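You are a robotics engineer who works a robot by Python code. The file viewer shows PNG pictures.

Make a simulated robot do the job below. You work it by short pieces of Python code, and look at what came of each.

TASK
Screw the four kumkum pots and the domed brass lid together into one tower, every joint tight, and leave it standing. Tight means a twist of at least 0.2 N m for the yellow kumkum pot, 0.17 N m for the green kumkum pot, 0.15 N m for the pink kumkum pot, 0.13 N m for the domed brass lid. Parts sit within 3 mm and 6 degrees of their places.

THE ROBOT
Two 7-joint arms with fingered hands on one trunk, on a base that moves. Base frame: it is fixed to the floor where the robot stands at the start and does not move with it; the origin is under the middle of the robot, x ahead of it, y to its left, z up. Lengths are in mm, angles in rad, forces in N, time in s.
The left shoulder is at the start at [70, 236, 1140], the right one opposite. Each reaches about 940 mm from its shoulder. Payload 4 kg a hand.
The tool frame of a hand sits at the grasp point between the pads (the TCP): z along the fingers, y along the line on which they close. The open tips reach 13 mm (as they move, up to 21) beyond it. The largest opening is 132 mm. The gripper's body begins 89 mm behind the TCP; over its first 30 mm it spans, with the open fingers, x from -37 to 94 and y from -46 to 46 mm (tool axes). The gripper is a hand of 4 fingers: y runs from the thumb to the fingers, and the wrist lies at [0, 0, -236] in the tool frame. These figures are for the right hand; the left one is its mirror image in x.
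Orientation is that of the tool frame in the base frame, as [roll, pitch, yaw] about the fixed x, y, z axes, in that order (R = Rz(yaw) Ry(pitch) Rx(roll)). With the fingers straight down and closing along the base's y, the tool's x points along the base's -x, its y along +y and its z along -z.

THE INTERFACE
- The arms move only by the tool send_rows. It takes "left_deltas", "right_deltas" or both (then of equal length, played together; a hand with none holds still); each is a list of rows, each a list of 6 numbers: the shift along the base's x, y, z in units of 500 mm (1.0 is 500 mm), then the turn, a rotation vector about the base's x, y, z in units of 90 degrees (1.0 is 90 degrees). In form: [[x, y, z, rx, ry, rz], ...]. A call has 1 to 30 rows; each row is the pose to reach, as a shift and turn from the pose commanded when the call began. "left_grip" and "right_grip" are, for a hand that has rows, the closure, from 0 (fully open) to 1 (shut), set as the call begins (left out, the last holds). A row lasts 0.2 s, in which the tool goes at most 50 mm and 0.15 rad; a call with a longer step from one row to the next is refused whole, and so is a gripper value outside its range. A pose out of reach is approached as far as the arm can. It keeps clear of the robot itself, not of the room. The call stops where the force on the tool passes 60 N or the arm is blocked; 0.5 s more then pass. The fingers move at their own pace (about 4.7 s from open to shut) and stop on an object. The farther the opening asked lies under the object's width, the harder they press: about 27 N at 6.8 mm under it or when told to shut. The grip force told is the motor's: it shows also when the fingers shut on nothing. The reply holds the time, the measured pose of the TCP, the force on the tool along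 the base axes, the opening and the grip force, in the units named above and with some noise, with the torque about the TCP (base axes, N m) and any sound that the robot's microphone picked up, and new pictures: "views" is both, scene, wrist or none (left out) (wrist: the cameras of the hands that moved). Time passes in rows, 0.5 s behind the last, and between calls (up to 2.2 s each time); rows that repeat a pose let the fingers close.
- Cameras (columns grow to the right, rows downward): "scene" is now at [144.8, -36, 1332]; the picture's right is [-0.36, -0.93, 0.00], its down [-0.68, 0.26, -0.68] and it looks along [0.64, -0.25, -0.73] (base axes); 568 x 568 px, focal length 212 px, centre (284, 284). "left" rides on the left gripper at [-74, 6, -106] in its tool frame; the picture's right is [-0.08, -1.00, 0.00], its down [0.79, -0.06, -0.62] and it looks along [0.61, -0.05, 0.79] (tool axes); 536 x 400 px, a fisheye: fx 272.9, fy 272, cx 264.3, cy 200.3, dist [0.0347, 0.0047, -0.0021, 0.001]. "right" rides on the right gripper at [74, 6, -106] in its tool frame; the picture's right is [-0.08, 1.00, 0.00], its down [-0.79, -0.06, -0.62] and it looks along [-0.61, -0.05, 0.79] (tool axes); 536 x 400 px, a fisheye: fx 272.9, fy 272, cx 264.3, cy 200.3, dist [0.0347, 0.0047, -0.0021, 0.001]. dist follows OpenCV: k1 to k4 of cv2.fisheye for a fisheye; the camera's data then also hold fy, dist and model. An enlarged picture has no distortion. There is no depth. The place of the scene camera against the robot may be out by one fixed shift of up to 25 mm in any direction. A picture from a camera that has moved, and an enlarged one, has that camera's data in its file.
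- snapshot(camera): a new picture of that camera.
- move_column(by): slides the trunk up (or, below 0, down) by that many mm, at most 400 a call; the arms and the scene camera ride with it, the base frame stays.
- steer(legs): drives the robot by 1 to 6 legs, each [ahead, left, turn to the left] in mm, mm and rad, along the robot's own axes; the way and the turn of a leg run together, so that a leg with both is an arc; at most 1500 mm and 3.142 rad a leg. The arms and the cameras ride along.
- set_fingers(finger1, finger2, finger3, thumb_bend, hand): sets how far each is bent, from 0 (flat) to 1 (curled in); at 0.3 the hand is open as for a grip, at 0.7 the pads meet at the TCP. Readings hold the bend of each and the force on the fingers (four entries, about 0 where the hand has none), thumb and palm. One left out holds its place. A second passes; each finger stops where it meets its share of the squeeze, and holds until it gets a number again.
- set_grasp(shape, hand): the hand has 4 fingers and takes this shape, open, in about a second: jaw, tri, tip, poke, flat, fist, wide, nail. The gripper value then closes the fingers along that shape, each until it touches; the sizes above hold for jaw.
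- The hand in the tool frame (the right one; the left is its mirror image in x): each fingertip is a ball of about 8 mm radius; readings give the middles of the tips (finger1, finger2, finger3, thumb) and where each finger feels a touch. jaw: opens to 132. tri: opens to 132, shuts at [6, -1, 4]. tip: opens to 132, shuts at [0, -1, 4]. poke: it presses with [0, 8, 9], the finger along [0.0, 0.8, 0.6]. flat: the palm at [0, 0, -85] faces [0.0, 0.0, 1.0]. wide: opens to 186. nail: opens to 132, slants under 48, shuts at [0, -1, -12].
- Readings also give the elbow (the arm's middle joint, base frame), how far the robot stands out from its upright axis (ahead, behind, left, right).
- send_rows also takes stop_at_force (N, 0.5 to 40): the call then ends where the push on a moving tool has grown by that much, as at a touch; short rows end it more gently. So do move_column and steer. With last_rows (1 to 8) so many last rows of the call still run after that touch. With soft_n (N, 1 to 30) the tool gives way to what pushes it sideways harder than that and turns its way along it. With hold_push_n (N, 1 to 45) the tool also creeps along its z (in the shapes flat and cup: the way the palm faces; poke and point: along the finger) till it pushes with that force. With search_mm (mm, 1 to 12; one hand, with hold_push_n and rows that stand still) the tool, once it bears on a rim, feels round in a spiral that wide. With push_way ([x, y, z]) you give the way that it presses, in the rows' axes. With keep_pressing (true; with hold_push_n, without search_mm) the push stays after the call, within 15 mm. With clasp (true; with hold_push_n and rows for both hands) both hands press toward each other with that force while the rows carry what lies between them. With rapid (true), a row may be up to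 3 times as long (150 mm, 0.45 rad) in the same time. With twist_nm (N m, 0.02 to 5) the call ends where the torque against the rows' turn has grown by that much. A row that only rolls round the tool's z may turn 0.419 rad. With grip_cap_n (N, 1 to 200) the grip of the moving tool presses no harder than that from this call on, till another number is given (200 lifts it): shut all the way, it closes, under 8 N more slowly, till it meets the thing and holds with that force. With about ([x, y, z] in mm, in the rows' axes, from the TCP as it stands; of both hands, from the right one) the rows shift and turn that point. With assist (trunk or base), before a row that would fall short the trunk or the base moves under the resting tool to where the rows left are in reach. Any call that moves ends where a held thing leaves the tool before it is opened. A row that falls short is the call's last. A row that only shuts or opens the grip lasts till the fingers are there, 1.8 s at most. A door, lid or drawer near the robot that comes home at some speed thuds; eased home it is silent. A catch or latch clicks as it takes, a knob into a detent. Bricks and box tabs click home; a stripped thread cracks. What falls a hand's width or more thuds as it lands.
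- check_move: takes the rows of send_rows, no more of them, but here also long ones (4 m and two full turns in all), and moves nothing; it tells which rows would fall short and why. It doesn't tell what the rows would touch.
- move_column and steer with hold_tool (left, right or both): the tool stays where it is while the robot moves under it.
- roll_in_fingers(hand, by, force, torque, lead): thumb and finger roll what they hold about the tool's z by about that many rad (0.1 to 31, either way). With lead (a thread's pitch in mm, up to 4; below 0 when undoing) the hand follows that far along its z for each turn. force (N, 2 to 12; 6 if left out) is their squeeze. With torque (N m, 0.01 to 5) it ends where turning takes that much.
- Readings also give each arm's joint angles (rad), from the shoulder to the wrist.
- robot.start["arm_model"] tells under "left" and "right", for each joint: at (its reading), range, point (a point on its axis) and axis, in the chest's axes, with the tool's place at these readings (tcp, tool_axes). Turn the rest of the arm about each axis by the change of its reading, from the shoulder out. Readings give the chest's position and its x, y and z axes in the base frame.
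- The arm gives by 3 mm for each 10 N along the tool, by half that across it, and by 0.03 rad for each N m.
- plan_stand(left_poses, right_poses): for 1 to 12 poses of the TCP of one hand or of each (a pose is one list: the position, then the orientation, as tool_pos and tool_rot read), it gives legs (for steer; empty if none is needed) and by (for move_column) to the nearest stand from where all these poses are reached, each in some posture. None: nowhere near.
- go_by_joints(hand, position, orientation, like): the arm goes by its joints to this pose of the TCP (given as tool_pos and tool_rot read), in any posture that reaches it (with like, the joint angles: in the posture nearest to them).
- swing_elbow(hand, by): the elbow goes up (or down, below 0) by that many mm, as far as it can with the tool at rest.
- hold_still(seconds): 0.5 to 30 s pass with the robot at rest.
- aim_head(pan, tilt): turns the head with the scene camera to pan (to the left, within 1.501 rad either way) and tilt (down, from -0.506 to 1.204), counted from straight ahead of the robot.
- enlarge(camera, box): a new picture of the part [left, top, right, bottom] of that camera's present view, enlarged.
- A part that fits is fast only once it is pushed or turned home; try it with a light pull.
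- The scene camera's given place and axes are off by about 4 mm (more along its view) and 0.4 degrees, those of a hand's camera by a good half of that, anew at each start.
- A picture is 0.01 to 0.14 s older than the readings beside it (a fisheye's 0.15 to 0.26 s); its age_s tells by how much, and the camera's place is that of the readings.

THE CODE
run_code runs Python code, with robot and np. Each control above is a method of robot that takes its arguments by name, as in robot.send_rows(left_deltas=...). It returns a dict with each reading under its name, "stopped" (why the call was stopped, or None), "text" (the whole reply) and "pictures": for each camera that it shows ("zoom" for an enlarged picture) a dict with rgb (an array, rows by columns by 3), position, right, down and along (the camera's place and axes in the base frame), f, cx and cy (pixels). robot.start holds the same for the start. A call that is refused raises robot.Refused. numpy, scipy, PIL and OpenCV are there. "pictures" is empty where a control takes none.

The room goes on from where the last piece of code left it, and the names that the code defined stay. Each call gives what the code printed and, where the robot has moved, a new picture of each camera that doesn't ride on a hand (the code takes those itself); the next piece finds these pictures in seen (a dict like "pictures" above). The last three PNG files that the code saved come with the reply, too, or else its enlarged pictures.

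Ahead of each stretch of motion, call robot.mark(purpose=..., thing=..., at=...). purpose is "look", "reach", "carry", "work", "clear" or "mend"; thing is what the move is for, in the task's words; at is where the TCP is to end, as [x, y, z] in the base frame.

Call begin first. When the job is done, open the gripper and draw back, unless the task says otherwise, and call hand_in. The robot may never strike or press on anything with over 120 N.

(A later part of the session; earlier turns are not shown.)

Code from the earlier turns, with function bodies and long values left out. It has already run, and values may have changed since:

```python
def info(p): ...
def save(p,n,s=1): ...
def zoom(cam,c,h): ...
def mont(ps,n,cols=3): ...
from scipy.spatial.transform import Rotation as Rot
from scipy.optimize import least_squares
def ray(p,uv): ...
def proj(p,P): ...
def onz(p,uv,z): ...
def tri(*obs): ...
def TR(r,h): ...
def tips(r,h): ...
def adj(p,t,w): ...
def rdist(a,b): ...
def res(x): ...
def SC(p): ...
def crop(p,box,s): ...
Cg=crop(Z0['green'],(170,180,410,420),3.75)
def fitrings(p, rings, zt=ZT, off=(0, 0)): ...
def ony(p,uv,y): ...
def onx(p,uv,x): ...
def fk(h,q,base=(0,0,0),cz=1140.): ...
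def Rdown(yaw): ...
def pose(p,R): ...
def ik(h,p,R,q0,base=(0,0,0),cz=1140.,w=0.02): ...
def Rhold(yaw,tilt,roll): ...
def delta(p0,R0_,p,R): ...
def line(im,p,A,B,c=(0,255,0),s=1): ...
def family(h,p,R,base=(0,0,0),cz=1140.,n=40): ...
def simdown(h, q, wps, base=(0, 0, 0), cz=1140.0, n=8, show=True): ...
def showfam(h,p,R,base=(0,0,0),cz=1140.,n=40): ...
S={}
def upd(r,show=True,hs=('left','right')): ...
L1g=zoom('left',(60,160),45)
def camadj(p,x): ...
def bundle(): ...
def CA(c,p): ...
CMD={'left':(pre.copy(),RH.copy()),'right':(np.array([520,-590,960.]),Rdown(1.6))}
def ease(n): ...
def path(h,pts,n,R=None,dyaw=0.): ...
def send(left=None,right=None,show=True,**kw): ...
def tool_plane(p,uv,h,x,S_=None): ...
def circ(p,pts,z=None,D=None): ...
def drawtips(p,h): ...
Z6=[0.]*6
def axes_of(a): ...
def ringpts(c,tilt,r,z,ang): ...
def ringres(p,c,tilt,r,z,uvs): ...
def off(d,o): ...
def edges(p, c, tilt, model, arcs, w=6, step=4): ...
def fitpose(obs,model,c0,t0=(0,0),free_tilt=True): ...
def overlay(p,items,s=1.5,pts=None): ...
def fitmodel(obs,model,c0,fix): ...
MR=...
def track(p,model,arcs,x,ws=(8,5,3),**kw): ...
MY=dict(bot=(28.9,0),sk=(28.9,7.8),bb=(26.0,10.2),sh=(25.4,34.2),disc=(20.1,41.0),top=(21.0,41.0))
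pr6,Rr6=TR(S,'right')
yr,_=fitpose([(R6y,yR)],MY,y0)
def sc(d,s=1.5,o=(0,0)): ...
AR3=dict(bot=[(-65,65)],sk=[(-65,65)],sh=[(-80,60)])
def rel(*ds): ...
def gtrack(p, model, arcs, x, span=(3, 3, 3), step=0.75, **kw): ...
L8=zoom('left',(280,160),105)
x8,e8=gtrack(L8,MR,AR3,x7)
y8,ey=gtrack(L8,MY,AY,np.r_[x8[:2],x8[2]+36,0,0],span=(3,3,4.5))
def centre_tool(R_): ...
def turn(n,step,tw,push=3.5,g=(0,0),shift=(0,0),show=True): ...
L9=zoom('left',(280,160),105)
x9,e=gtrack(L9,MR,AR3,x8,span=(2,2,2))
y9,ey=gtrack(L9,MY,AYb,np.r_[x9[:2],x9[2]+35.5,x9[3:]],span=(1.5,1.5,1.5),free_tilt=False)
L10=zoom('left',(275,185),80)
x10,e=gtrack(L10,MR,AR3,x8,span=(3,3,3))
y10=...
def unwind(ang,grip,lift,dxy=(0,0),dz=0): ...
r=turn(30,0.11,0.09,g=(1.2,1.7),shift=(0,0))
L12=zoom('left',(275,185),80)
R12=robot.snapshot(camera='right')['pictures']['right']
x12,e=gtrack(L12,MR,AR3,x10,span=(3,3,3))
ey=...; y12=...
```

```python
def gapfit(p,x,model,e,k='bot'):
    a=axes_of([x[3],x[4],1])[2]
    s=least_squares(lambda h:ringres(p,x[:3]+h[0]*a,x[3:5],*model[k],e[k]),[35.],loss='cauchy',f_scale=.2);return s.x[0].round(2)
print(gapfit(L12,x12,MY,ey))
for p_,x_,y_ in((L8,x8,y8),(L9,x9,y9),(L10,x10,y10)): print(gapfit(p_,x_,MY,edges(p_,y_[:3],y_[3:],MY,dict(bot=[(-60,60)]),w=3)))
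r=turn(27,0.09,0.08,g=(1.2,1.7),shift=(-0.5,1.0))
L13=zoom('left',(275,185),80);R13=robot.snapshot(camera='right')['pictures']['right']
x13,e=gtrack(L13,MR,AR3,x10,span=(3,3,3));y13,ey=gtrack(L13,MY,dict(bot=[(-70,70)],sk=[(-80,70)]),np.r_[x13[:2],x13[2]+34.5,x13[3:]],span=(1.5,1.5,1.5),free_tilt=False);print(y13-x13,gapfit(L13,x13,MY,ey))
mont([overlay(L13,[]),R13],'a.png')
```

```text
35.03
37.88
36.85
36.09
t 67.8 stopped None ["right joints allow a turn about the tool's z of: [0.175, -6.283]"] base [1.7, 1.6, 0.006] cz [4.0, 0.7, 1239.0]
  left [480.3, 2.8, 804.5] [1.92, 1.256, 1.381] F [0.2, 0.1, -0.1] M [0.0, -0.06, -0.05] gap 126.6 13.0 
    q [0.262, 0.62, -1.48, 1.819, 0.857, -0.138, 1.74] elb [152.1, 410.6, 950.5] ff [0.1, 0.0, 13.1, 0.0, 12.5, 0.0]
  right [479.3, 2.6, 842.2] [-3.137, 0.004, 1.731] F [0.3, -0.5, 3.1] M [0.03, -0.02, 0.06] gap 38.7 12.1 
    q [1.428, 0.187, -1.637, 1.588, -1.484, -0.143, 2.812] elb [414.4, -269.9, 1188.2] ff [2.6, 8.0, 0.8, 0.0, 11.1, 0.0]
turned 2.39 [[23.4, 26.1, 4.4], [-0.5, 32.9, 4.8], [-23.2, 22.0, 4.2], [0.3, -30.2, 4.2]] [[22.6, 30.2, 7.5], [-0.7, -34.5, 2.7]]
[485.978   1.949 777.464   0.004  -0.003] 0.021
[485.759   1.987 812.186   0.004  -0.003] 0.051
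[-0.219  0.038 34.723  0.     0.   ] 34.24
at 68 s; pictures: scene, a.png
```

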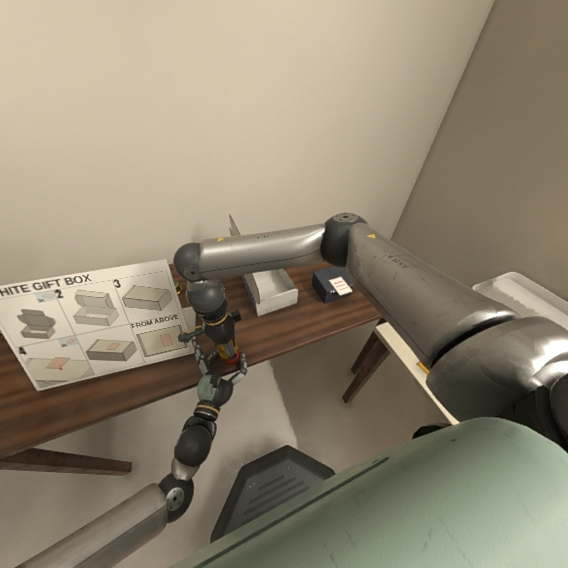

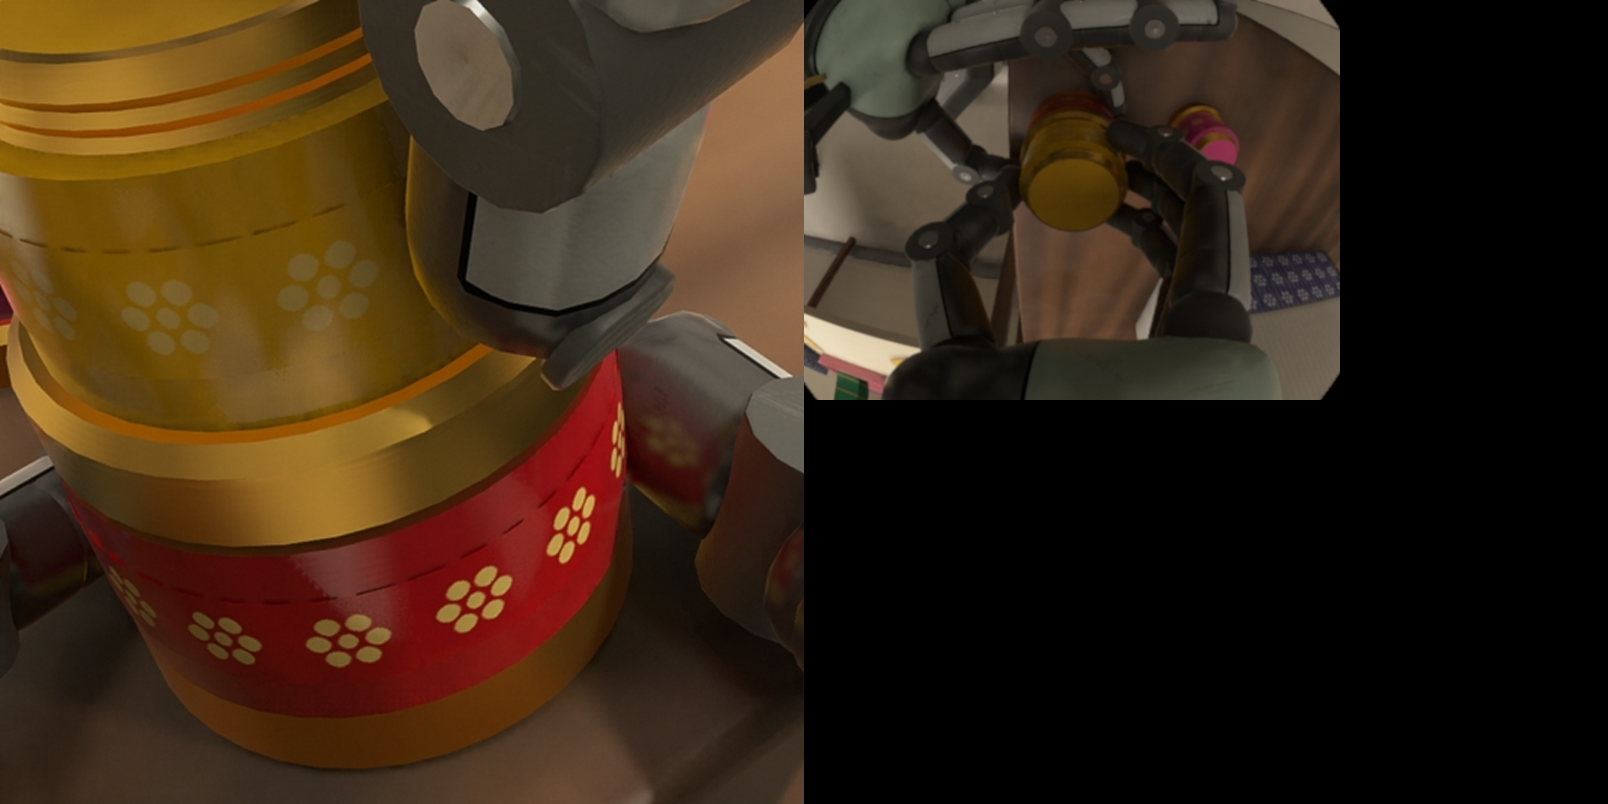

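```python
r=unwind(5.3,0.53,25)
if not r['stopped']:
    r=send(right=[Z6],right_grip=0.8,show=False);g=centre_tool(25.3);print(g)
    r=turn(30,0.11,0.12,g=(g[0]*.7,g[1]*.9))
L14=zoom('left',(275,185),80);R14=robot.snapshot(camera='right')['pictures']['right']
x14,e=gtrack(L14,MR,AR3,x10,span=(3,3,3));y14,ey=gtrack(L14,MY,dict(bot=[(-70,70)],sk=[(-80,70)]),np.r_[x14[:2],x14[2]+33.5,x14[3:]],span=(1.5,1.5,1.5),free_tilt=False);print(y14-x14,gapfit(L14,x14,MY,ey))
mont([overlay(L14,[]),R14],'a.png')
```

```text
t 73.0 stopped None ["right joints allow a turn about the tool's z of: [5.411, -0.873]"] base [1.7, 1.6, 0.006] cz [3.5, 1.7, 1239.9]
  left [480.2, 2.9, 804.8] [1.919, 1.259, 1.38] F [0.0, -0.7, 0.0] M [-0.02, -0.02, 0.0] gap 126.6 13.2 
    q [0.26, 0.618, -1.48, 1.817, 0.859, -0.136, 1.74] elb [150.4, 410.4, 951.6] ff [0.0, 0.1, 12.7, 0.0, 12.9, 0.0]
  right [478.4, 2.9, 841.8] [-3.138, 0.002, 0.748] F [-0.6, 0.7, -0.4] M [-0.01, -0.01, 0.03] gap 62.3 0.0 
    q [1.885, 0.017, -2.265, 1.707, -0.85, 0.225, -2.231] elb [405.9, -217.7, 1327.5] ff [0.1, 0.1, 0.0, 0.1, 0.0, 0.0]
[ 3.088  1.978 25.12 ]
t 80.7 stopped None ["right joints allow a turn about the tool's z of: [2.094, -4.189]"] base [1.7, 1.6, 0.006] cz [3.3, 1.3, 1239.9]
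  left [480.1, 2.2, 805.2] [1.918, 1.257, 1.378] F [2.1, -2.4, 0.5] M [-0.02, -0.04, -0.02] gap 126.8 12.7 
    q [0.262, 0.616, -1.48, 1.813, 0.857, -0.136, 1.742] elb [151.7, 409.1, 949.0] ff [0.1, 0.0, 12.2, 0.1, 13.5, 0.1]
  right [484.2, 2.8, 838.8] [3.135, -0.002, -2.554] F [-0.7, 2.8, 4.1] M [0.08, 0.1, 0.03] gap 41.3 11.8 
    q [1.508, 0.178, -1.761, 1.59, -1.365, -0.063, 0.82] elb [417.0, -265.7, 1213.0] ff [3.6, 8.9, 0.9, 0.0, 9.8, 0.0]
turned 3.049 [[23.0, 26.0, 3.8], [0.5, 32.9, 4.6], [-23.1, 21.6, 3.1], [0.4, -29.5, 2.9]] [[22.6, 30.2, 7.5], [-0.7, -34.5, 2.7]]
[485.093   0.32  778.561   0.001  -0.005] 0.036
[484.926   0.383 811.93    0.001  -0.005] 0.069
[-0.167  0.062 33.369  0.     0.   ] 32.96
at 81 s; pictures: scene, a.png
```

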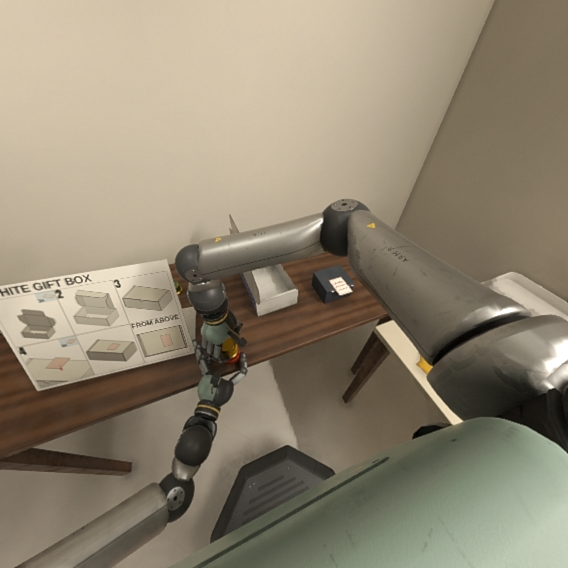

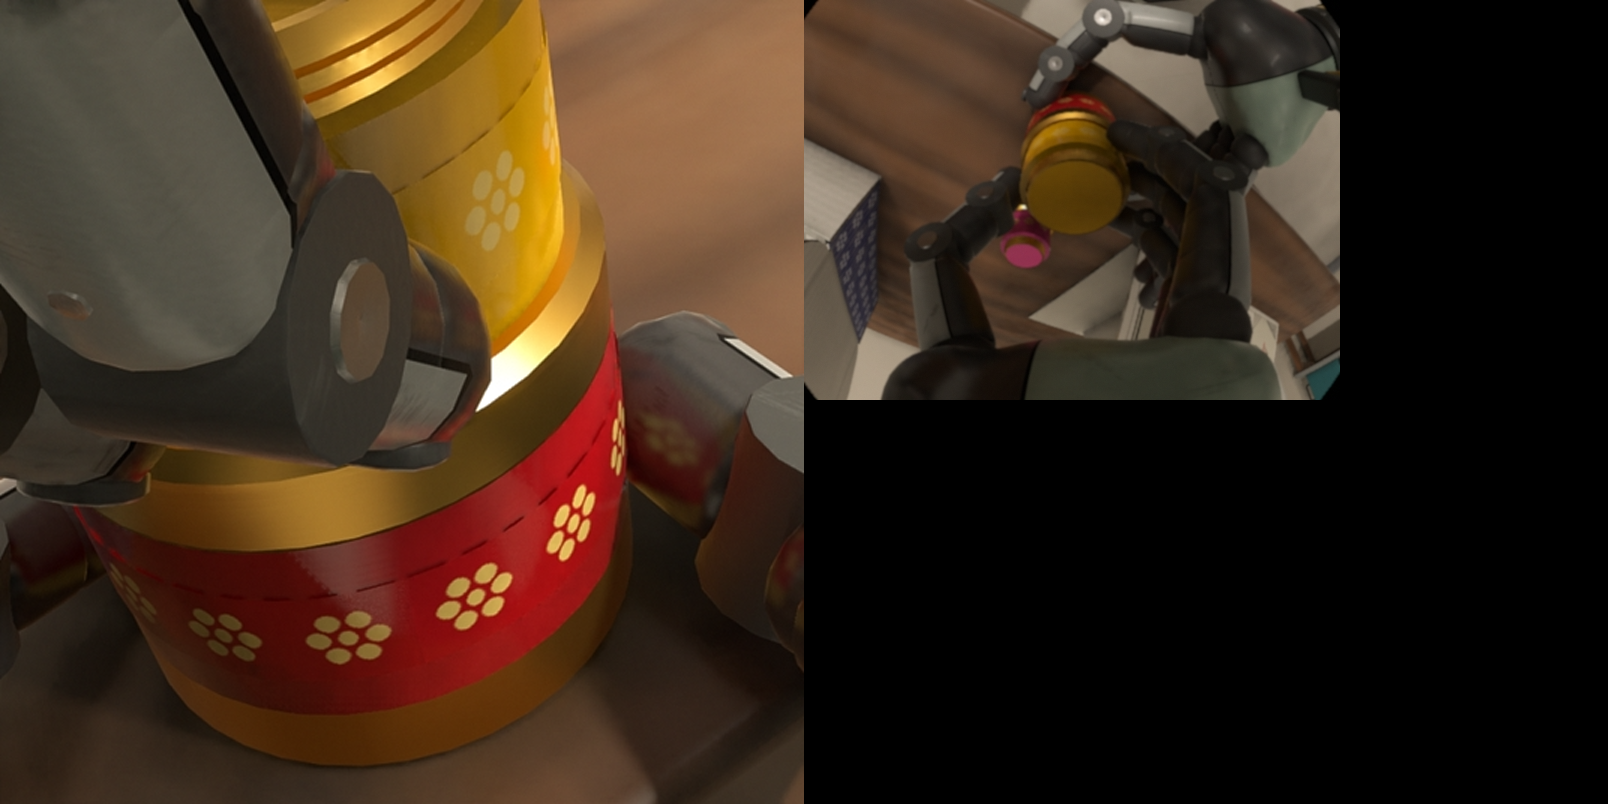

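```python
r=turn(30,0.06,0.15,g=(1.8,1.7),shift=(-0.9,1.0))
print(r['text'].split('\n')[-3:])
```

```text
t 83.8 stopped stopped in row 11 (right hand): the torque grew by the amount asked; the commanded pose is now the measured one ["right joints allow a turn about the tool's z of: [1.571, -4.887]", 'stopped in row 11 (right hand): the torque grew by the amount asked; the commanded pose is now the measured one'] base [1.7, 1.6, 0.006] cz [3.6, 1.5, 1239.8]
  left [479.8, 2.3, 805.4] [1.919, 1.259, 1.374] F [1.2, -0.5, 0.5] M [-0.03, 0.01, -0.11] gap 126.5 13.2 
    q [0.264, 0.621, -1.482, 1.817, 0.85, -0.133, 1.747] elb [150.4, 412.6, 949.9] ff [0.0, 0.1, 12.5, 0.0, 12.9, 0.0]
  right [483.2, 3.1, 839.3] [3.139, -0.004, 3.104] F [0.3, 1.1, 0.4] M [0.07, 0.07, 0.06] gap 41.3 12.1 
    q [1.45, 0.188, -1.681, 1.581, -1.435, -0.119, 1.426] elb [412.3, -270.8, 1194.1] ff [3.9, 8.5, 0.9, 0.1, 10.9, 0.1]
turned 0.606 [[23.0, 26.0, 3.8], [0.5, 32.9, 4.6], [-23.1, 21.6, 3.1], [0.4, -29.5, 2.9]] [[22.6, 30.2, 7.5], [-0.4, -34.3, 1.8]]
['chest axes: [[1.0, 0.0, -0.0031], [0.0, 1.0, -0.0006], [0.0031, 0.0006, 1.0]]', 'head pan, tilt: [-0.37, 0.815]', 'stopped in row 11 (right hand): the torque grew by the amount asked; the commanded pose is now the measured one']
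at 84 s; pictures: scene
```

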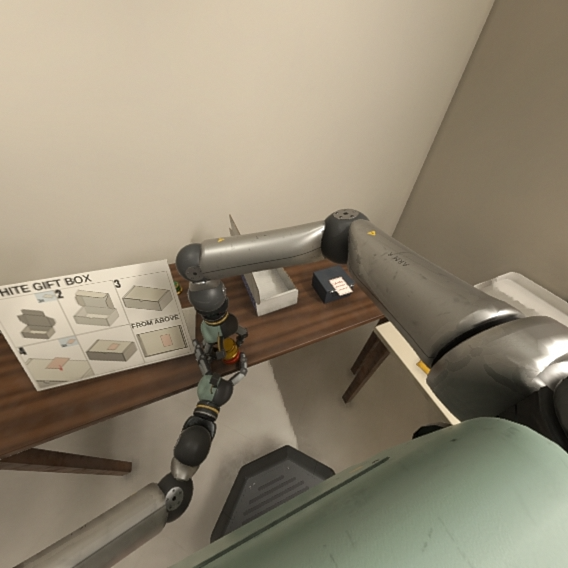

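```python
La=zoom('left',(275,170),95)
r=turn(14,0.02,0.26,g=(1.8,1.7))
Lb=zoom('left',(275,170),95);Rb=robot.snapshot(camera='right')['pictures']['right'];Sb=zoom('scene',(215,350),30);Lf=robot.snapshot(camera='left')['pictures']['left']
mont([La,Lb,Sb,Rb,Lf],'a.png')
```

```text
t 88.5 stopped None ["right joints allow a turn about the tool's z of: [1.222, -5.061]"] base [1.7, 1.6, 0.006] cz [3.4, 1.4, 1239.9]
  left [480.5, 2.3, 805.1] [1.917, 1.258, 1.367] F [-0.6, -0.4, 1.2] M [0.01, -0.02, -0.29] gap 125.9 13.3 
    q [0.267, 0.625, -1.482, 1.813, 0.843, -0.129, 1.752] elb [152.1, 410.6, 951.6] ff [0.0, 0.1, 13.5, 0.0, 13.6, 0.1]
  right [483.0, 2.8, 839.5] [3.14, -0.005, 2.841] F [0.0, 0.7, 3.0] M [0.04, -0.04, 0.29] gap 40.7 11.9 
    q [1.426, 0.188, -1.649, 1.573, -1.461, -0.14, 1.684] elb [413.3, -269.8, 1188.5] ff [5.3, 7.4, 0.9, 0.0, 10.6, 0.0]
turned 0.258 [[23.4, 25.2, 3.0], [0.4, 33.0, 5.8], [-23.1, 21.6, 3.1], [-0.4, -29.9, 3.6]] [[22.7, 30.9, 7.2], [-0.1, -33.6, 2.0]]
at 88 s; pictures: scene, a.png
```

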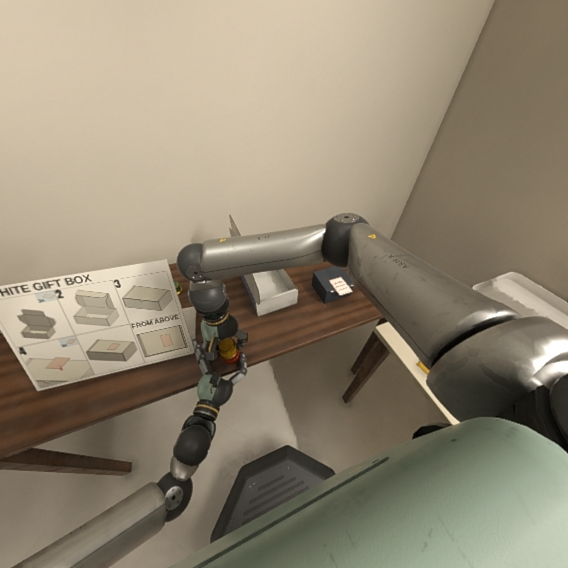

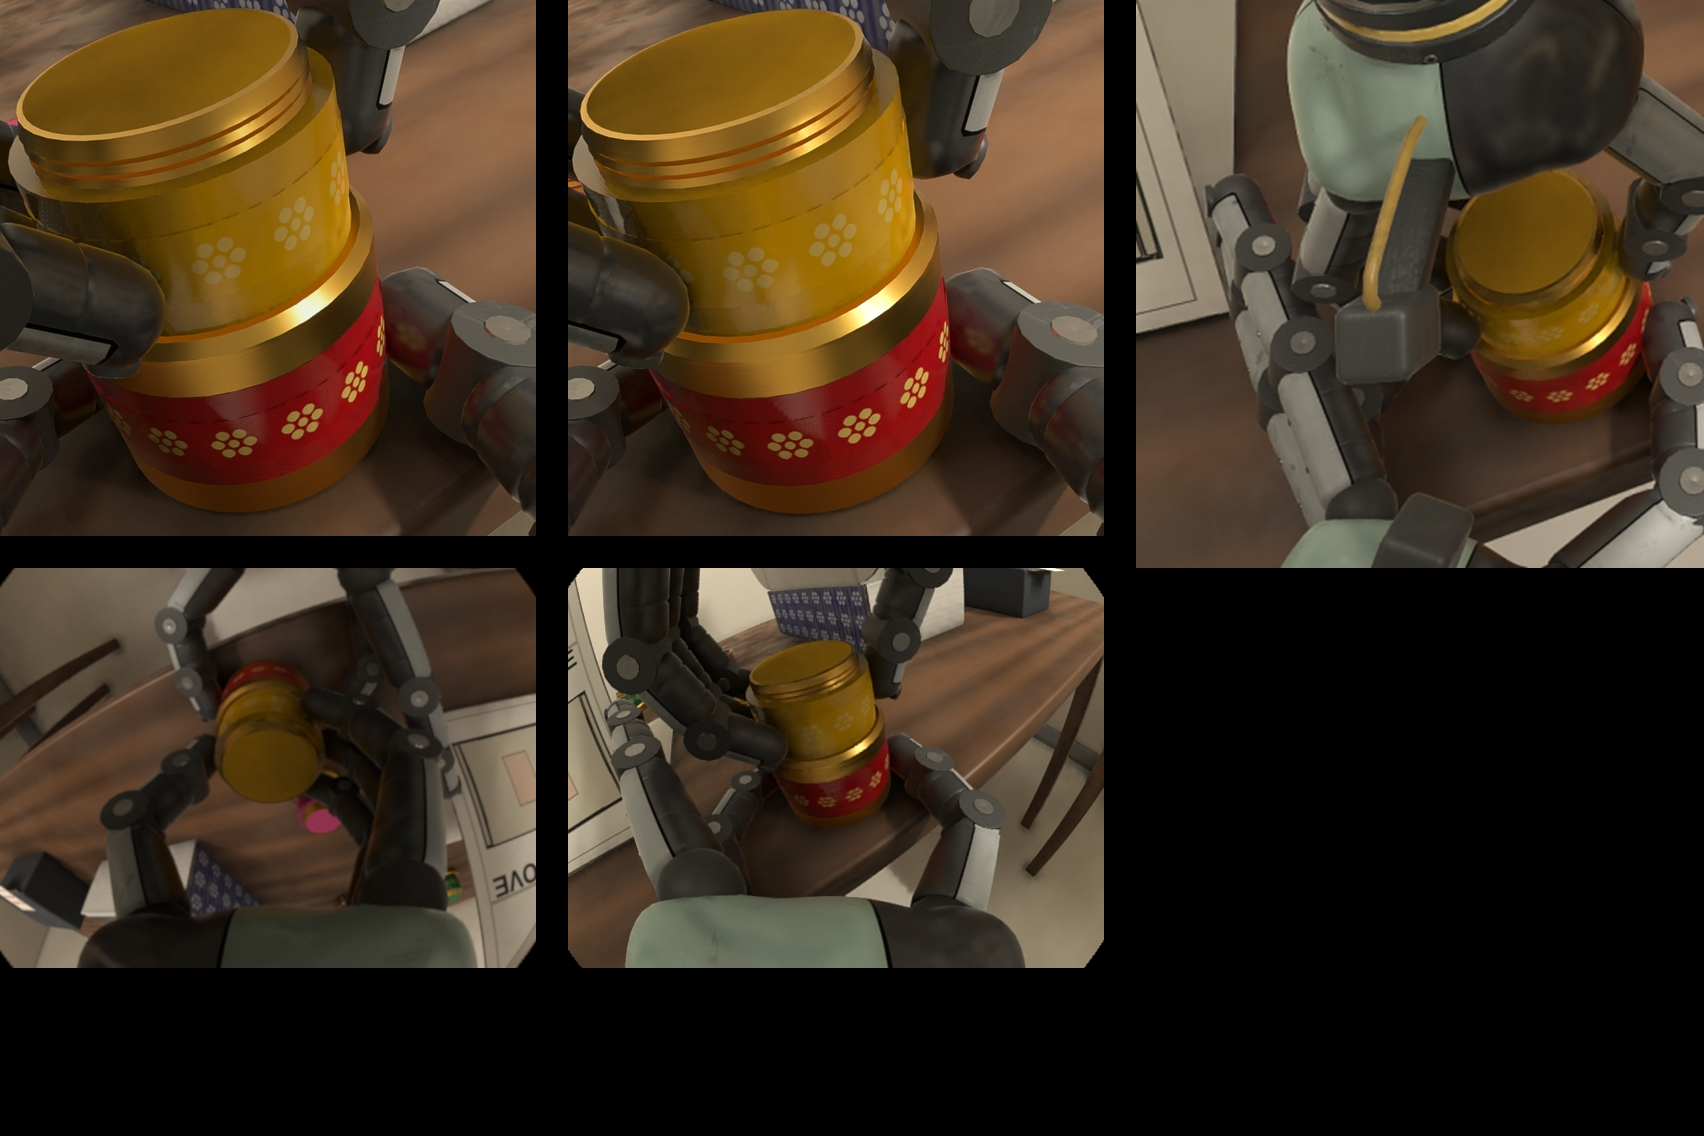

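```python
print('green',tri((CA('l',L1g),(901-536,751-536)),(CA('s',Cg),(1165-900,250))))
robot.mark(purpose='clear',thing='yellow kumkum pot',at=[482,3,905])
r=upd(robot.set_fingers(hand='right',finger1=0.56,finger2=0.51,finger3=0.56,thumb_bend=0.5));print(S['right_fingertips'])
if max(S['right_finger forces'])<0.6:
    CMD['right']=TR(S,'right')
    robot.mark(purpose='reach',thing='green kumkum pot',at=[826,158,808])
    def yawof(R_): return np.arctan2(-R_[0,1],R_[1,1])
    def absrows(wps,yaw0):
        # wps: (x,y,z,yaw) absolute; the tool is made plumb again
        p0,R0_=CMD['right'];out=[]
        for w in wps:
            rv=Rot.from_matrix(Rdown(w[3])@R0_.T).as_rotvec()
            out.append([float(v) for v in np.r_[(np.array(w[:3])-p0)/500,rv/(np.pi/2)]])
        return out
    p0=CMD['right'][0];y0=yawof(CMD['right'][1]);print(y0)
    w=[(p0[0],p0[1]-.5,p0[2]+12,y0),(p0[0],p0[1],p0[2]+40,y0+.12),(p0[0],p0[1],905,y0+.26)]
    w+=[(p0[0],p0[1],905,a) for a in np.linspace(y0+.26,np.pi-.25,9)[1:]]
    w+=[(500,1,905,np.pi-.11),(535,-3,905,np.pi),(570,-6,905,np.pi),(593,-8,905,np.pi),(600,-8,905,np.pi)]
    rows=absrows(w,y0);c=robot.check_move(right_deltas=rows)['text'];print(c)
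    if c.startswith('every'): r=send(right=rows)
R15=robot.snapshot(camera='right')['pictures']['right'];L15=robot.snapshot(camera='left')['pictures']['left'];mont([R15,L15],'a.png')
```

```text
green (array([827.1, 153. , 820.2]), [0.1, 0.1])
t 89.7 stopped None [] base [1.7, 1.6, 0.006] cz [3.6, 1.5, 1239.9]
  left [480.3, 2.7, 805.3] [1.921, 1.259, 1.379] F [-0.8, -0.3, 0.6] M [-0.02, 0.0, -0.01] gap 125.9 12.4 
    q [0.264, 0.62, -1.48, 1.815, 0.853, -0.134, 1.745] elb [147.3, 410.2, 944.8] ff [0.0, 0.0, 12.5, 0.0, 12.8, 0.1]
  right [482.9, 2.2, 837.7] [-3.139, -0.006, 2.828] F [0.1, 0.1, 0.3] M [-0.02, -0.04, 0.0] gap 62.0 0.0 
    q [1.424, 0.188, -1.651, 1.571, -1.463, -0.141, 1.693] elb [410.5, -270.6, 1185.7] ff [0.1, 0.1, 0.1, 0.0, 0.0, 0.0]
[[23.6, 30.6, 5.4], [0.3, 39.3, 6.9], [-22.5, 31.6, 5.1], [-1.0, -41.7, 4.7]]
-0.3135770977267365
right hand would fall short: row 11, 12, 13, 14, 15, 16 (row 11: joint 5, 7 at its end (1 is at the shoulder); short by 2.0 mm and 1.833 rad; another posture of the arm reaches the last pose; with assist the robot looks for a place from which the rows are in reach)
right fingertips at the last pose, as now bent (base frame): [[623.0, -39.0, 899.0], [600.0, -48.0, 899.0], [577.0, -40.0, 900.0], [600.0, 34.0, 900.0]]
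at 90 s; pictures: scene, a.png
```

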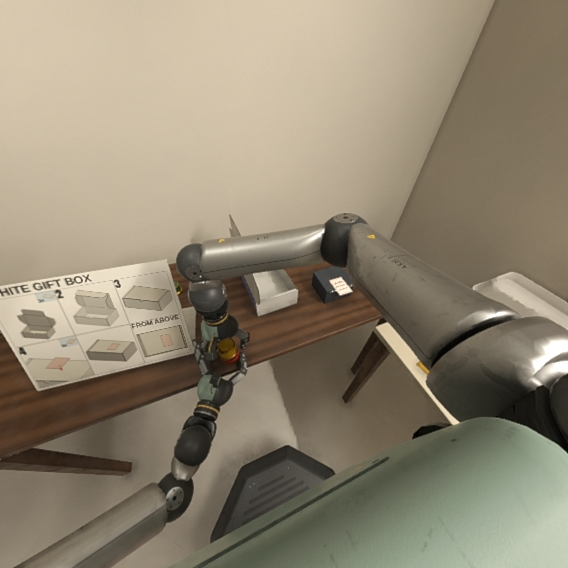

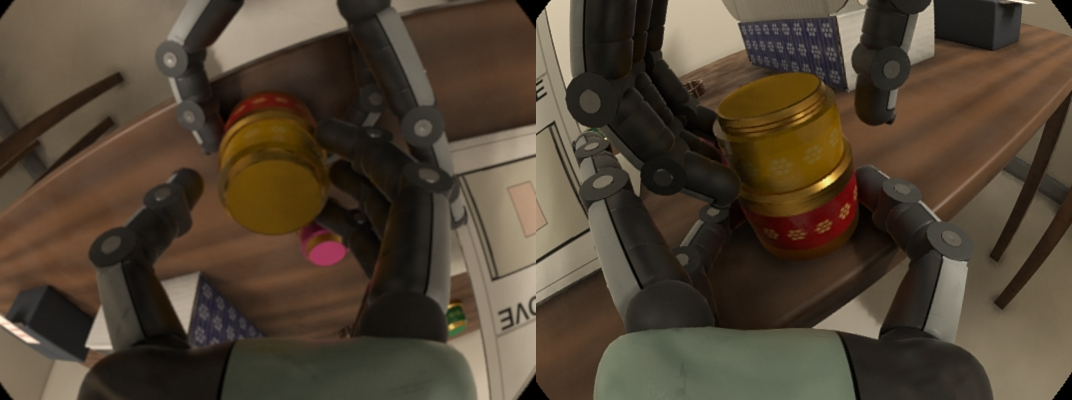

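```python
def absrows(wps,yaw0):
    p0,R0_=CMD['right'];out=[]
    for w in wps:
        rv=Rot.from_matrix(Rdown(w[3])@R0_.T).as_rotvec();n=np.linalg.norm(rv)
        if n>1e-6:
            alt=rv*(1-2*np.pi/n)
            if abs(alt[2]-(w[3]-yaw0))<abs(rv[2]-(w[3]-yaw0)) and abs(w[3]-yaw0)>2: rv=alt
        out.append([float(v) for v in np.r_[(np.array(w[:3])-p0)/500,rv/(np.pi/2)]])
    return out
w[0]=(p0[0],p0[1]+.5,p0[2]+12,y0)
rows=absrows(w,y0);c=robot.check_move(right_deltas=rows)['text'];print(c)
if c.startswith('every'): r=send(right=rows)
R15=robot.snapshot(camera='right')['pictures']['right'];L15=robot.snapshot(camera='left')['pictures']['left'];S15=zoom('scene',(205,285),70);mont([R15,L15,S15],'a.png')
for b in ((232,0,0),(232,45,.19)):
    q,e=ik('left',*TR(S,'left'),S['left_joint angles'],b,1240);print(b,q,e,fk('left',q,b,1240)[2][3:6].round())
    a,B,pts=fk('right',S['right_joint angles'],b,1240);print(a.round(),pts[3:6].round())
```

```text
every row is in reach
right fingertips at the last pose, as now bent (base frame): [[623.0, -39.0, 899.0], [600.0, -48.0, 899.0], [577.0, -40.0, 900.0], [600.0, 34.0, 900.0]]
t 93.4 stopped None ["right joints allow a turn about the tool's z of: [5.061, -1.396]"] base [1.7, 1.6, 0.006] cz [3.4, 0.4, 1241.5]
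  left [480.0, 2.8, 805.9] [1.919, 1.259, 1.377] F [0.4, 0.3, -0.2] M [0.03, -0.01, 0.02] gap 125.9 12.7 
    q [0.262, 0.62, -1.48, 1.813, 0.853, -0.133, 1.745] elb [152.5, 411.4, 952.6] ff [0.0, 0.1, 12.6, 0.0, 12.6, 0.0]
  right [599.5, -8.2, 904.3] [3.135, 0.007, -0.006] F [-0.1, 0.3, 1.0] M [0.02, -0.02, 0.01] gap 61.9 0.1 
    q [1.883, -0.03, -2.243, 1.251, -1.011, 0.503, -1.82] elb [409.2, -204.0, 1328.0] ff [0.1, 0.0, 0.0, 0.1, 0.0, 0.0]
(232, 0, 0) [-0.134  0.64  -1.703  1.957  1.183  0.179  1.41 ] 1.3058536862589223e-10 [[259. 418. 946.]
 [211. 157. 853.]
 [277. 121. 831.]]
[829.  -8. 907.] [[ 638. -200. 1329.]
 [ 793.    4. 1212.]
 [ 830.   -6. 1143.]]
(232, 45, 0.19) [-0.042  0.521 -1.751  1.907  1.022  0.093  1.355] 1.4631206415888166e-10 [[211. 430. 924.]
 [210. 159. 846.]
 [277. 121. 831.]]
[820. 150. 907.] [[ 668.  -75. 1329.]
 [ 782.  155. 1212.]
 [ 820.  152. 1143.]]
at 93 s; pictures: scene, a.png
```

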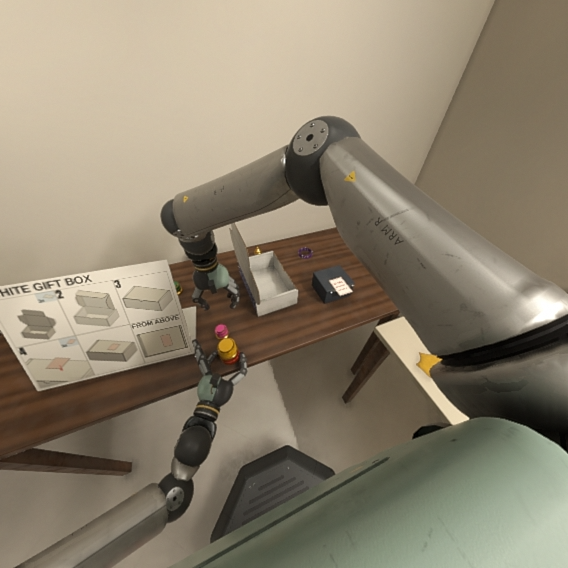

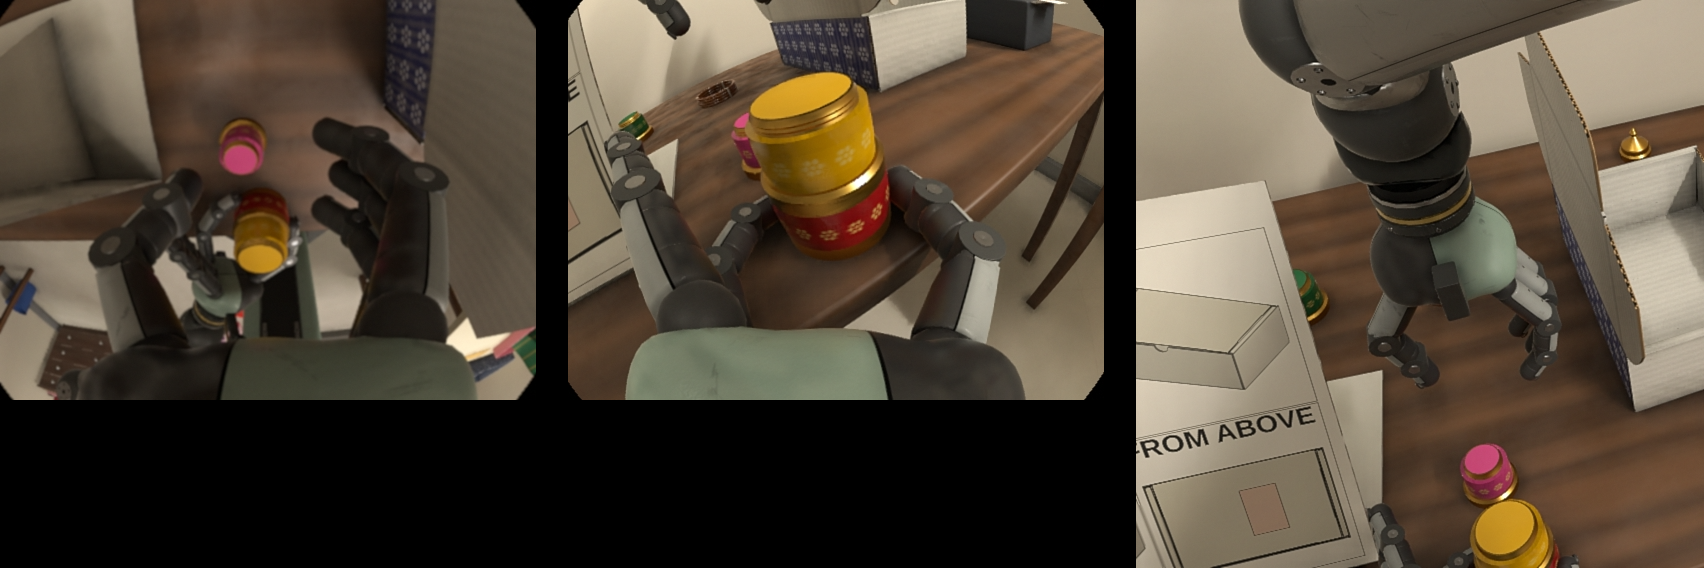

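```python
pl_,Rl_=CMD['left'];B=Rot.from_euler('z',-.19).as_matrix()
c=robot.check_move(left_deltas=[delta(pl_,Rl_,pl_-[235,0,0],Rl_),delta(pl_,Rl_,B@(pl_-[235,47,0]),B@Rl_)])['text'];print(c)
R15p=zoom('right',(243,148),45)
if c.startswith('every'):
    robot.mark(purpose='reach',thing='green kumkum pot',at=[826,154,808])
    r=upd(robot.steer(legs=[[235,0,0],[4,47,0.19]],hold_tool='left'))
    R16=robot.snapshot(camera='right')['pictures']['right'];L16=robot.snapshot(camera='left')['pictures']['left'];R16g=zoom('right',(266,115),45);mont([R16,L16,R16g],'a.png')
```

```text
every row is in reach
left fingertips at the last pose, as now bent (base frame): [[288.0, -15.0, 859.0], [290.0, -12.0, 836.0], [261.0, -66.0, 792.0], [212.0, -115.0, 795.0]]
t 100.5 stopped None [] base [236.3, 48.3, 0.187] cz [236.5, 48.5, 1239.9]
  left [480.4, 2.7, 806.2] [1.923, 1.258, 1.381] F [0.0, 1.1, 0.3] M [0.0, 0.01, 0.0] gap 125.9 12.8 
    q [-0.049, 0.517, -1.752, 1.908, 1.026, 0.099, 1.342] elb [210.7, 429.8, 924.8] ff [0.0, 0.0, 12.5, 0.0, 12.8, 0.0]
  right [823.9, 151.8, 904.1] [3.136, 0.004, 0.181] F [1.2, -0.9, 0.0] M [0.01, 0.01, -0.01] gap 61.9 0.0 
    q [1.883, -0.031, -2.244, 1.248, -1.011, 0.506, -1.82] elb [669.4, -74.0, 1327.5] ff [0.0, 0.0, 0.0, 0.0, 0.1, 0.0]
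at 100 s; pictures: scene, a.png
```

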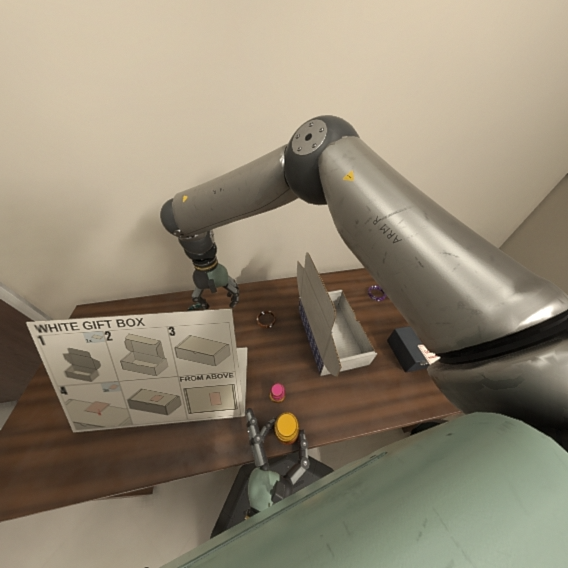

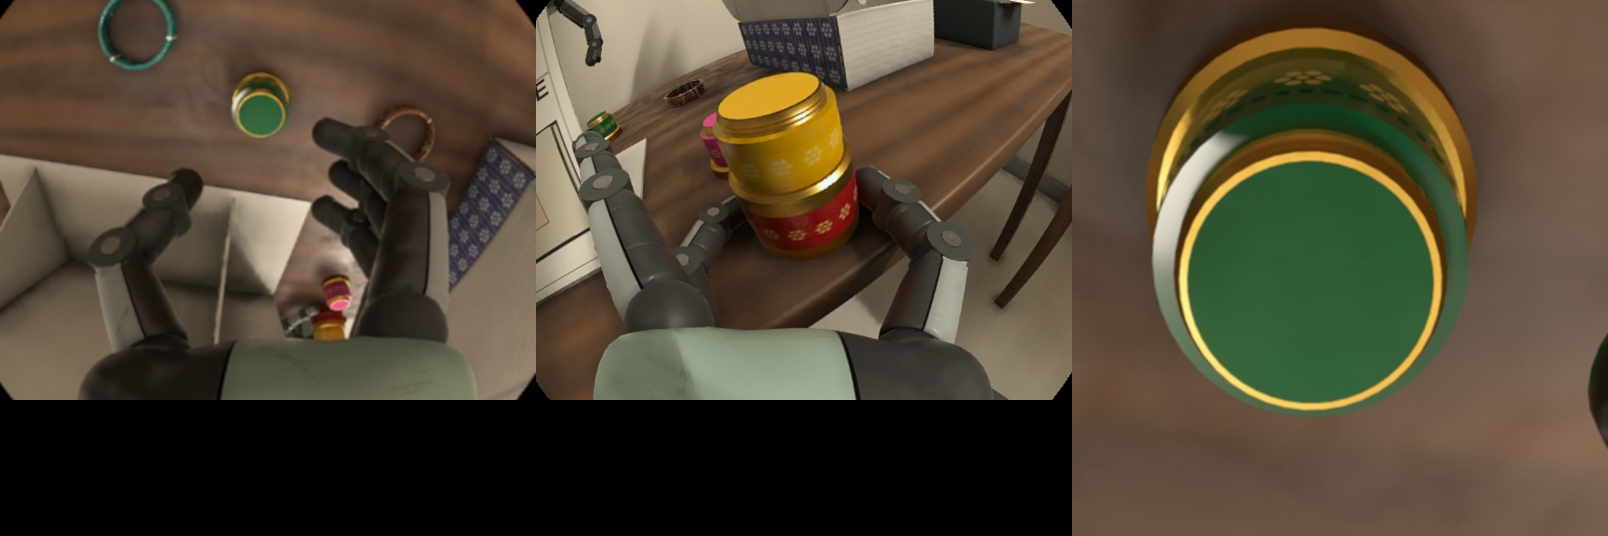

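```python
MG=dict(bot=(25.3,0),sk=(25.3,7.8),bb=(22.4,10.2),sh=(21.8,34.2),disc=(16.5,41.0),top=(17.5,41.0))
gR=sc(dict(top=[(1179,280),(1215,190),(1310,151),(1405,190),(1442,280),(1405,372),(1310,410),(1217,373)],sh=[(1153,258),(1200,372),(1310,416),(1420,372),(1467,258),(1310,103),(1200,148),(1420,148)],sk=[(1146,190),(1195,75),(1310,28),(1425,72),(1477,190)]),1,(1072,0))
xg,m=fitpose([(R16g,gR)],MG,[826,154,777],free_tilt=False);print(xg,m,fitpose([(R16g,gR)],MG,[826,154,777]))
for z in (815,818,821): print(circ(R16g,gR['top'],z))
cg=circ(R16g,gR['top'],818)[0]
CMD['right']=TR(S,'right');y0=yawof(CMD['right'][1])%(2*np.pi);print(y0)
tg=np.r_[cg[:2],808]-Rdown(y0)@[-1.5,2.0,0];print(tg)
if abs(xg[2]-777)<5 and np.hypot(*(cg[:2]-[826,154]))<12:
    p0=CMD['right'][0]
    w=[(*(p0[:2]+(tg[:2]-p0[:2])*min(1,2*s)),p0[2]+(tg[2]-p0[2])*s,y0) for s in ease(7)]
    r=send(right=absrows(w,y0),right_grip=0.5)
    R17g=zoom('right',(266,175),75);S17=zoom('scene',(225,280),60);mont([R17g,S17],'a.png')
```

```text
[828.98  152.907 778.114   0.      0.   ] 0.122 (array([828.771, 152.761, 778.189,   0.008,   0.006]), np.float64(0.107))
(array([827.5, 152.8,  18.1]), np.float64(0.07))
(array([828.7, 152.9,  17.8]), np.float64(0.06))
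(array([829.8, 153. ,  17.5]), np.float64(0.06))
3.32261502437773
[829.815 155.137 808.   ]
t 102.3 stopped None ["right joints allow a turn about the tool's z of: [5.236, -1.222]"] base [236.3, 48.2, 0.185] cz [236.0, 49.3, 1240.8]
  left [480.3, 2.9, 806.3] [1.923, 1.259, 1.379] F [0.3, 0.0, -0.8] M [-0.02, 0.01, -0.02] gap 125.9 12.7 
    q [-0.049, 0.517, -1.752, 1.904, 1.026, 0.099, 1.344] elb [209.9, 431.8, 921.9] ff [0.1, 0.1, 12.5, 0.0, 12.8, 0.1]
  right [830.7, 153.6, 807.5] [3.142, 0.003, 0.181] F [0.7, -0.4, -0.1] M [-0.01, -0.01, 0.01] gap 65.7 0.1 
    q [1.642, -0.063, -2.222, 1.061, -1.011, 0.368, -1.93] elb [675.6, -63.7, 1248.4] ff [0.0, 0.0, 0.1, 0.0, 0.0, 0.0]
at 102 s; pictures: scene, a.png
```

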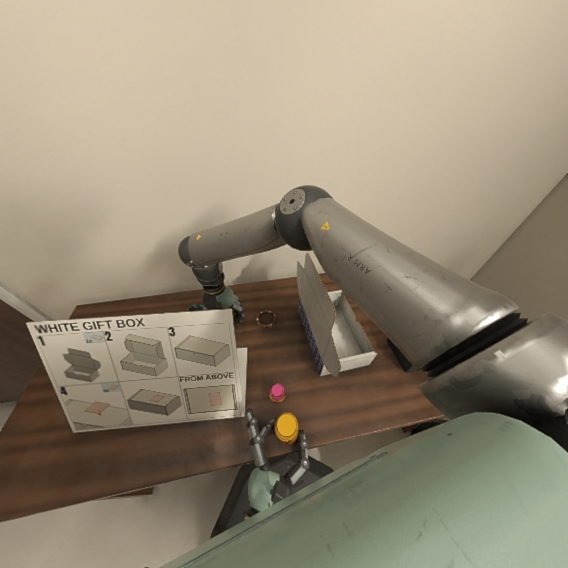

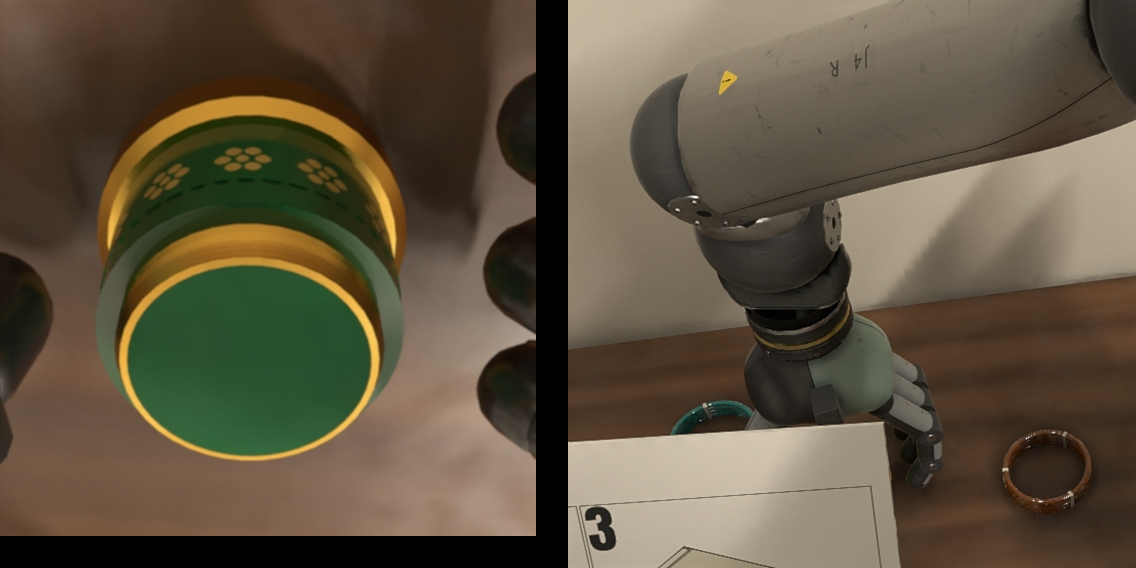

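```python
gR2=dict(top=[(118,358),(140,303),(190,267),(250,257),(312,268),(360,303),(381,358),(360,413),(312,449),(250,461),(190,450),(140,414)],sh=[(97,322),(125,253),(185,214),(250,203),(315,213),(375,252),(403,322)],sk=[(99,225),(125,150),(185,108),(252,96),(320,109),(380,152),(406,225)],bot=[(190,89),(253,77),(315,90)])
xg2,m=fitpose([(R17g,gR2)],MG,[829,153,777]);p_,R_=TR(S,'right');gt=R_.T@(xg2[:3]+[xg2[3]*25,xg2[4]*25,0]-p_);print(xg2,m,gt)
print('yellow ref',Rr6.T@(yr[:3]+[yr[3]*25,yr[4]*25,0]-pr6))
print(fitmodel([(R17g,gR2)],{k:MG[k] for k in gR2},xg2[:3],xg2[2]))
```

```text
[825.918 154.757 776.406   0.015   0.004] 0.112 [-4.015 -2.022 31.107]
yellow ref [-0.189  2.561 30.506]
(array([826.753, 154.926, 776.406]), {'top': (17.69, 41.21), 'sh': (21.58, 34.52), 'sk': (25.12, 8.48), 'bot': (24.55, 0.0)}, np.float64(0.0374141732205275))
at 102 s; pictures: none, as the robot has not moved
```

```python
r=send(right=rel((-2.8,3.6,0),(-2.8,3.6,0),(-2.8,3.6,0)),right_grip=0.85)
print(S['right_fingertips'],S.get('right_touch'))
if S['right_gripper_force']<10: r=send(right=[Z6],right_grip=0.85)
print(S['right_fingertips'],S.get('right_touch'),centre_tool(21.7))
R18g=zoom('right',(266,175),75)
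if S['right_gripper_force']>10:
    zg=S['right_tool_pos'][2]
    robot.mark(purpose='carry',thing='green kumkum pot',at=[480,3,879])
    r=send(right=rel(*[(0,0,97*s) for s in ease(5)]))
    R19g=zoom('right',(266,175),75);mont([R18g,R19g],'a.png')
```

```text
t 103.4 stopped None ["right joints allow a turn about the tool's z of: [5.236, -1.396]"] base [236.3, 48.2, 0.185] cz [235.8, 49.3, 1240.7]
  left [480.2, 3.0, 806.2] [1.92, 1.258, 1.38] F [0.0, -1.0, 0.0] M [0.02, 0.0, 0.0] gap 125.9 13.2 
    q [-0.049, 0.517, -1.751, 1.904, 1.026, 0.099, 1.346] elb [209.9, 431.8, 921.9] ff [0.0, 0.1, 12.6, 0.1, 12.9, 0.0]
  right [828.5, 158.4, 807.9] [3.142, 0.003, 0.181] F [-0.8, 0.3, 0.3] M [0.01, 0.04, 0.01] gap 33.5 7.0 
    q [1.642, -0.068, -2.218, 1.063, -1.012, 0.367, -1.922] elb [677.7, -56.5, 1245.5] ff [0.1, 1.2, 0.0, 0.0, 1.0, 0.0]
[[23.5, 20.6, 4.8], [0.1, 28.8, 6.2], [-23.1, 20.0, 4.3], [0.5, -29.9, 4.4]] [None, [1.3, 21.8, 6.3], None, [1.6, -21.9, 4.1]]
t 104.0 stopped None ["right joints allow a turn about the tool's z of: [5.236, -1.396]"] base [236.3, 48.2, 0.185] cz [236.0, 49.2, 1240.7]
  left [480.3, 2.9, 806.2] [1.923, 1.258, 1.378] F [0.9, 0.0, 0.3] M [-0.01, 0.0, 0.0] gap 125.9 12.8 
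    q [-0.049, 0.517, -1.752, 1.904, 1.026, 0.099, 1.346] elb [209.9, 431.8, 921.9] ff [0.0, 0.0, 12.5, 0.0, 12.8, 0.0]
  right [828.5, 158.4, 807.7] [3.142, 0.003, 0.181] F [-0.1, 0.4, 1.2] M [-0.02, -0.01, -0.01] gap 32.2 12.0 
    q [1.642, -0.068, -2.218, 1.063, -1.012, 0.367, -1.922] elb [677.7, -56.5, 1245.5] ff [3.2, 7.5, 0.9, 0.0, 12.1, 0.0]
[[22.9, 20.4, 4.8], [0.1, 28.8, 6.2], [-22.9, 16.0, 3.9], [0.0, -26.8, 2.9]] [[19.4, 14.5, 5.1], [0.9, 23.9, 5.9], [-17.1, 14.0, 2.5], [0.7, -20.2, 4.3]] [ 1.31   1.854 22.052]
t 105.4 stopped None ["right joints allow a turn about the tool's z of: [5.061, -1.396]"] base [236.3, 48.2, 0.185] cz [235.8, 49.0, 1240.7]
  left [480.2, 2.8, 806.2] [1.92, 1.257, 1.379] F [-1.0, -0.2, -0.8] M [-0.02, -0.01, 0.0] gap 125.9 13.4 
    q [-0.049, 0.517, -1.752, 1.904, 1.026, 0.099, 1.346] elb [209.9, 431.8, 921.9] ff [0.0, 0.0, 12.4, 0.0, 12.9, 0.0]
  right [827.3, 158.4, 905.0] [3.142, 0.003, 0.181] F [0.1, 0.9, -0.3] M [0.01, -0.02, -0.02] gap 32.1 12.3 
    q [1.82, -0.019, -2.138, 1.183, -1.121, 0.442, -1.904] elb [675.9, -73.8, 1310.4] ff [3.2, 7.4, 0.9, 0.0, 11.8, 0.1]
at 105 s; pictures: scene, a.png
```

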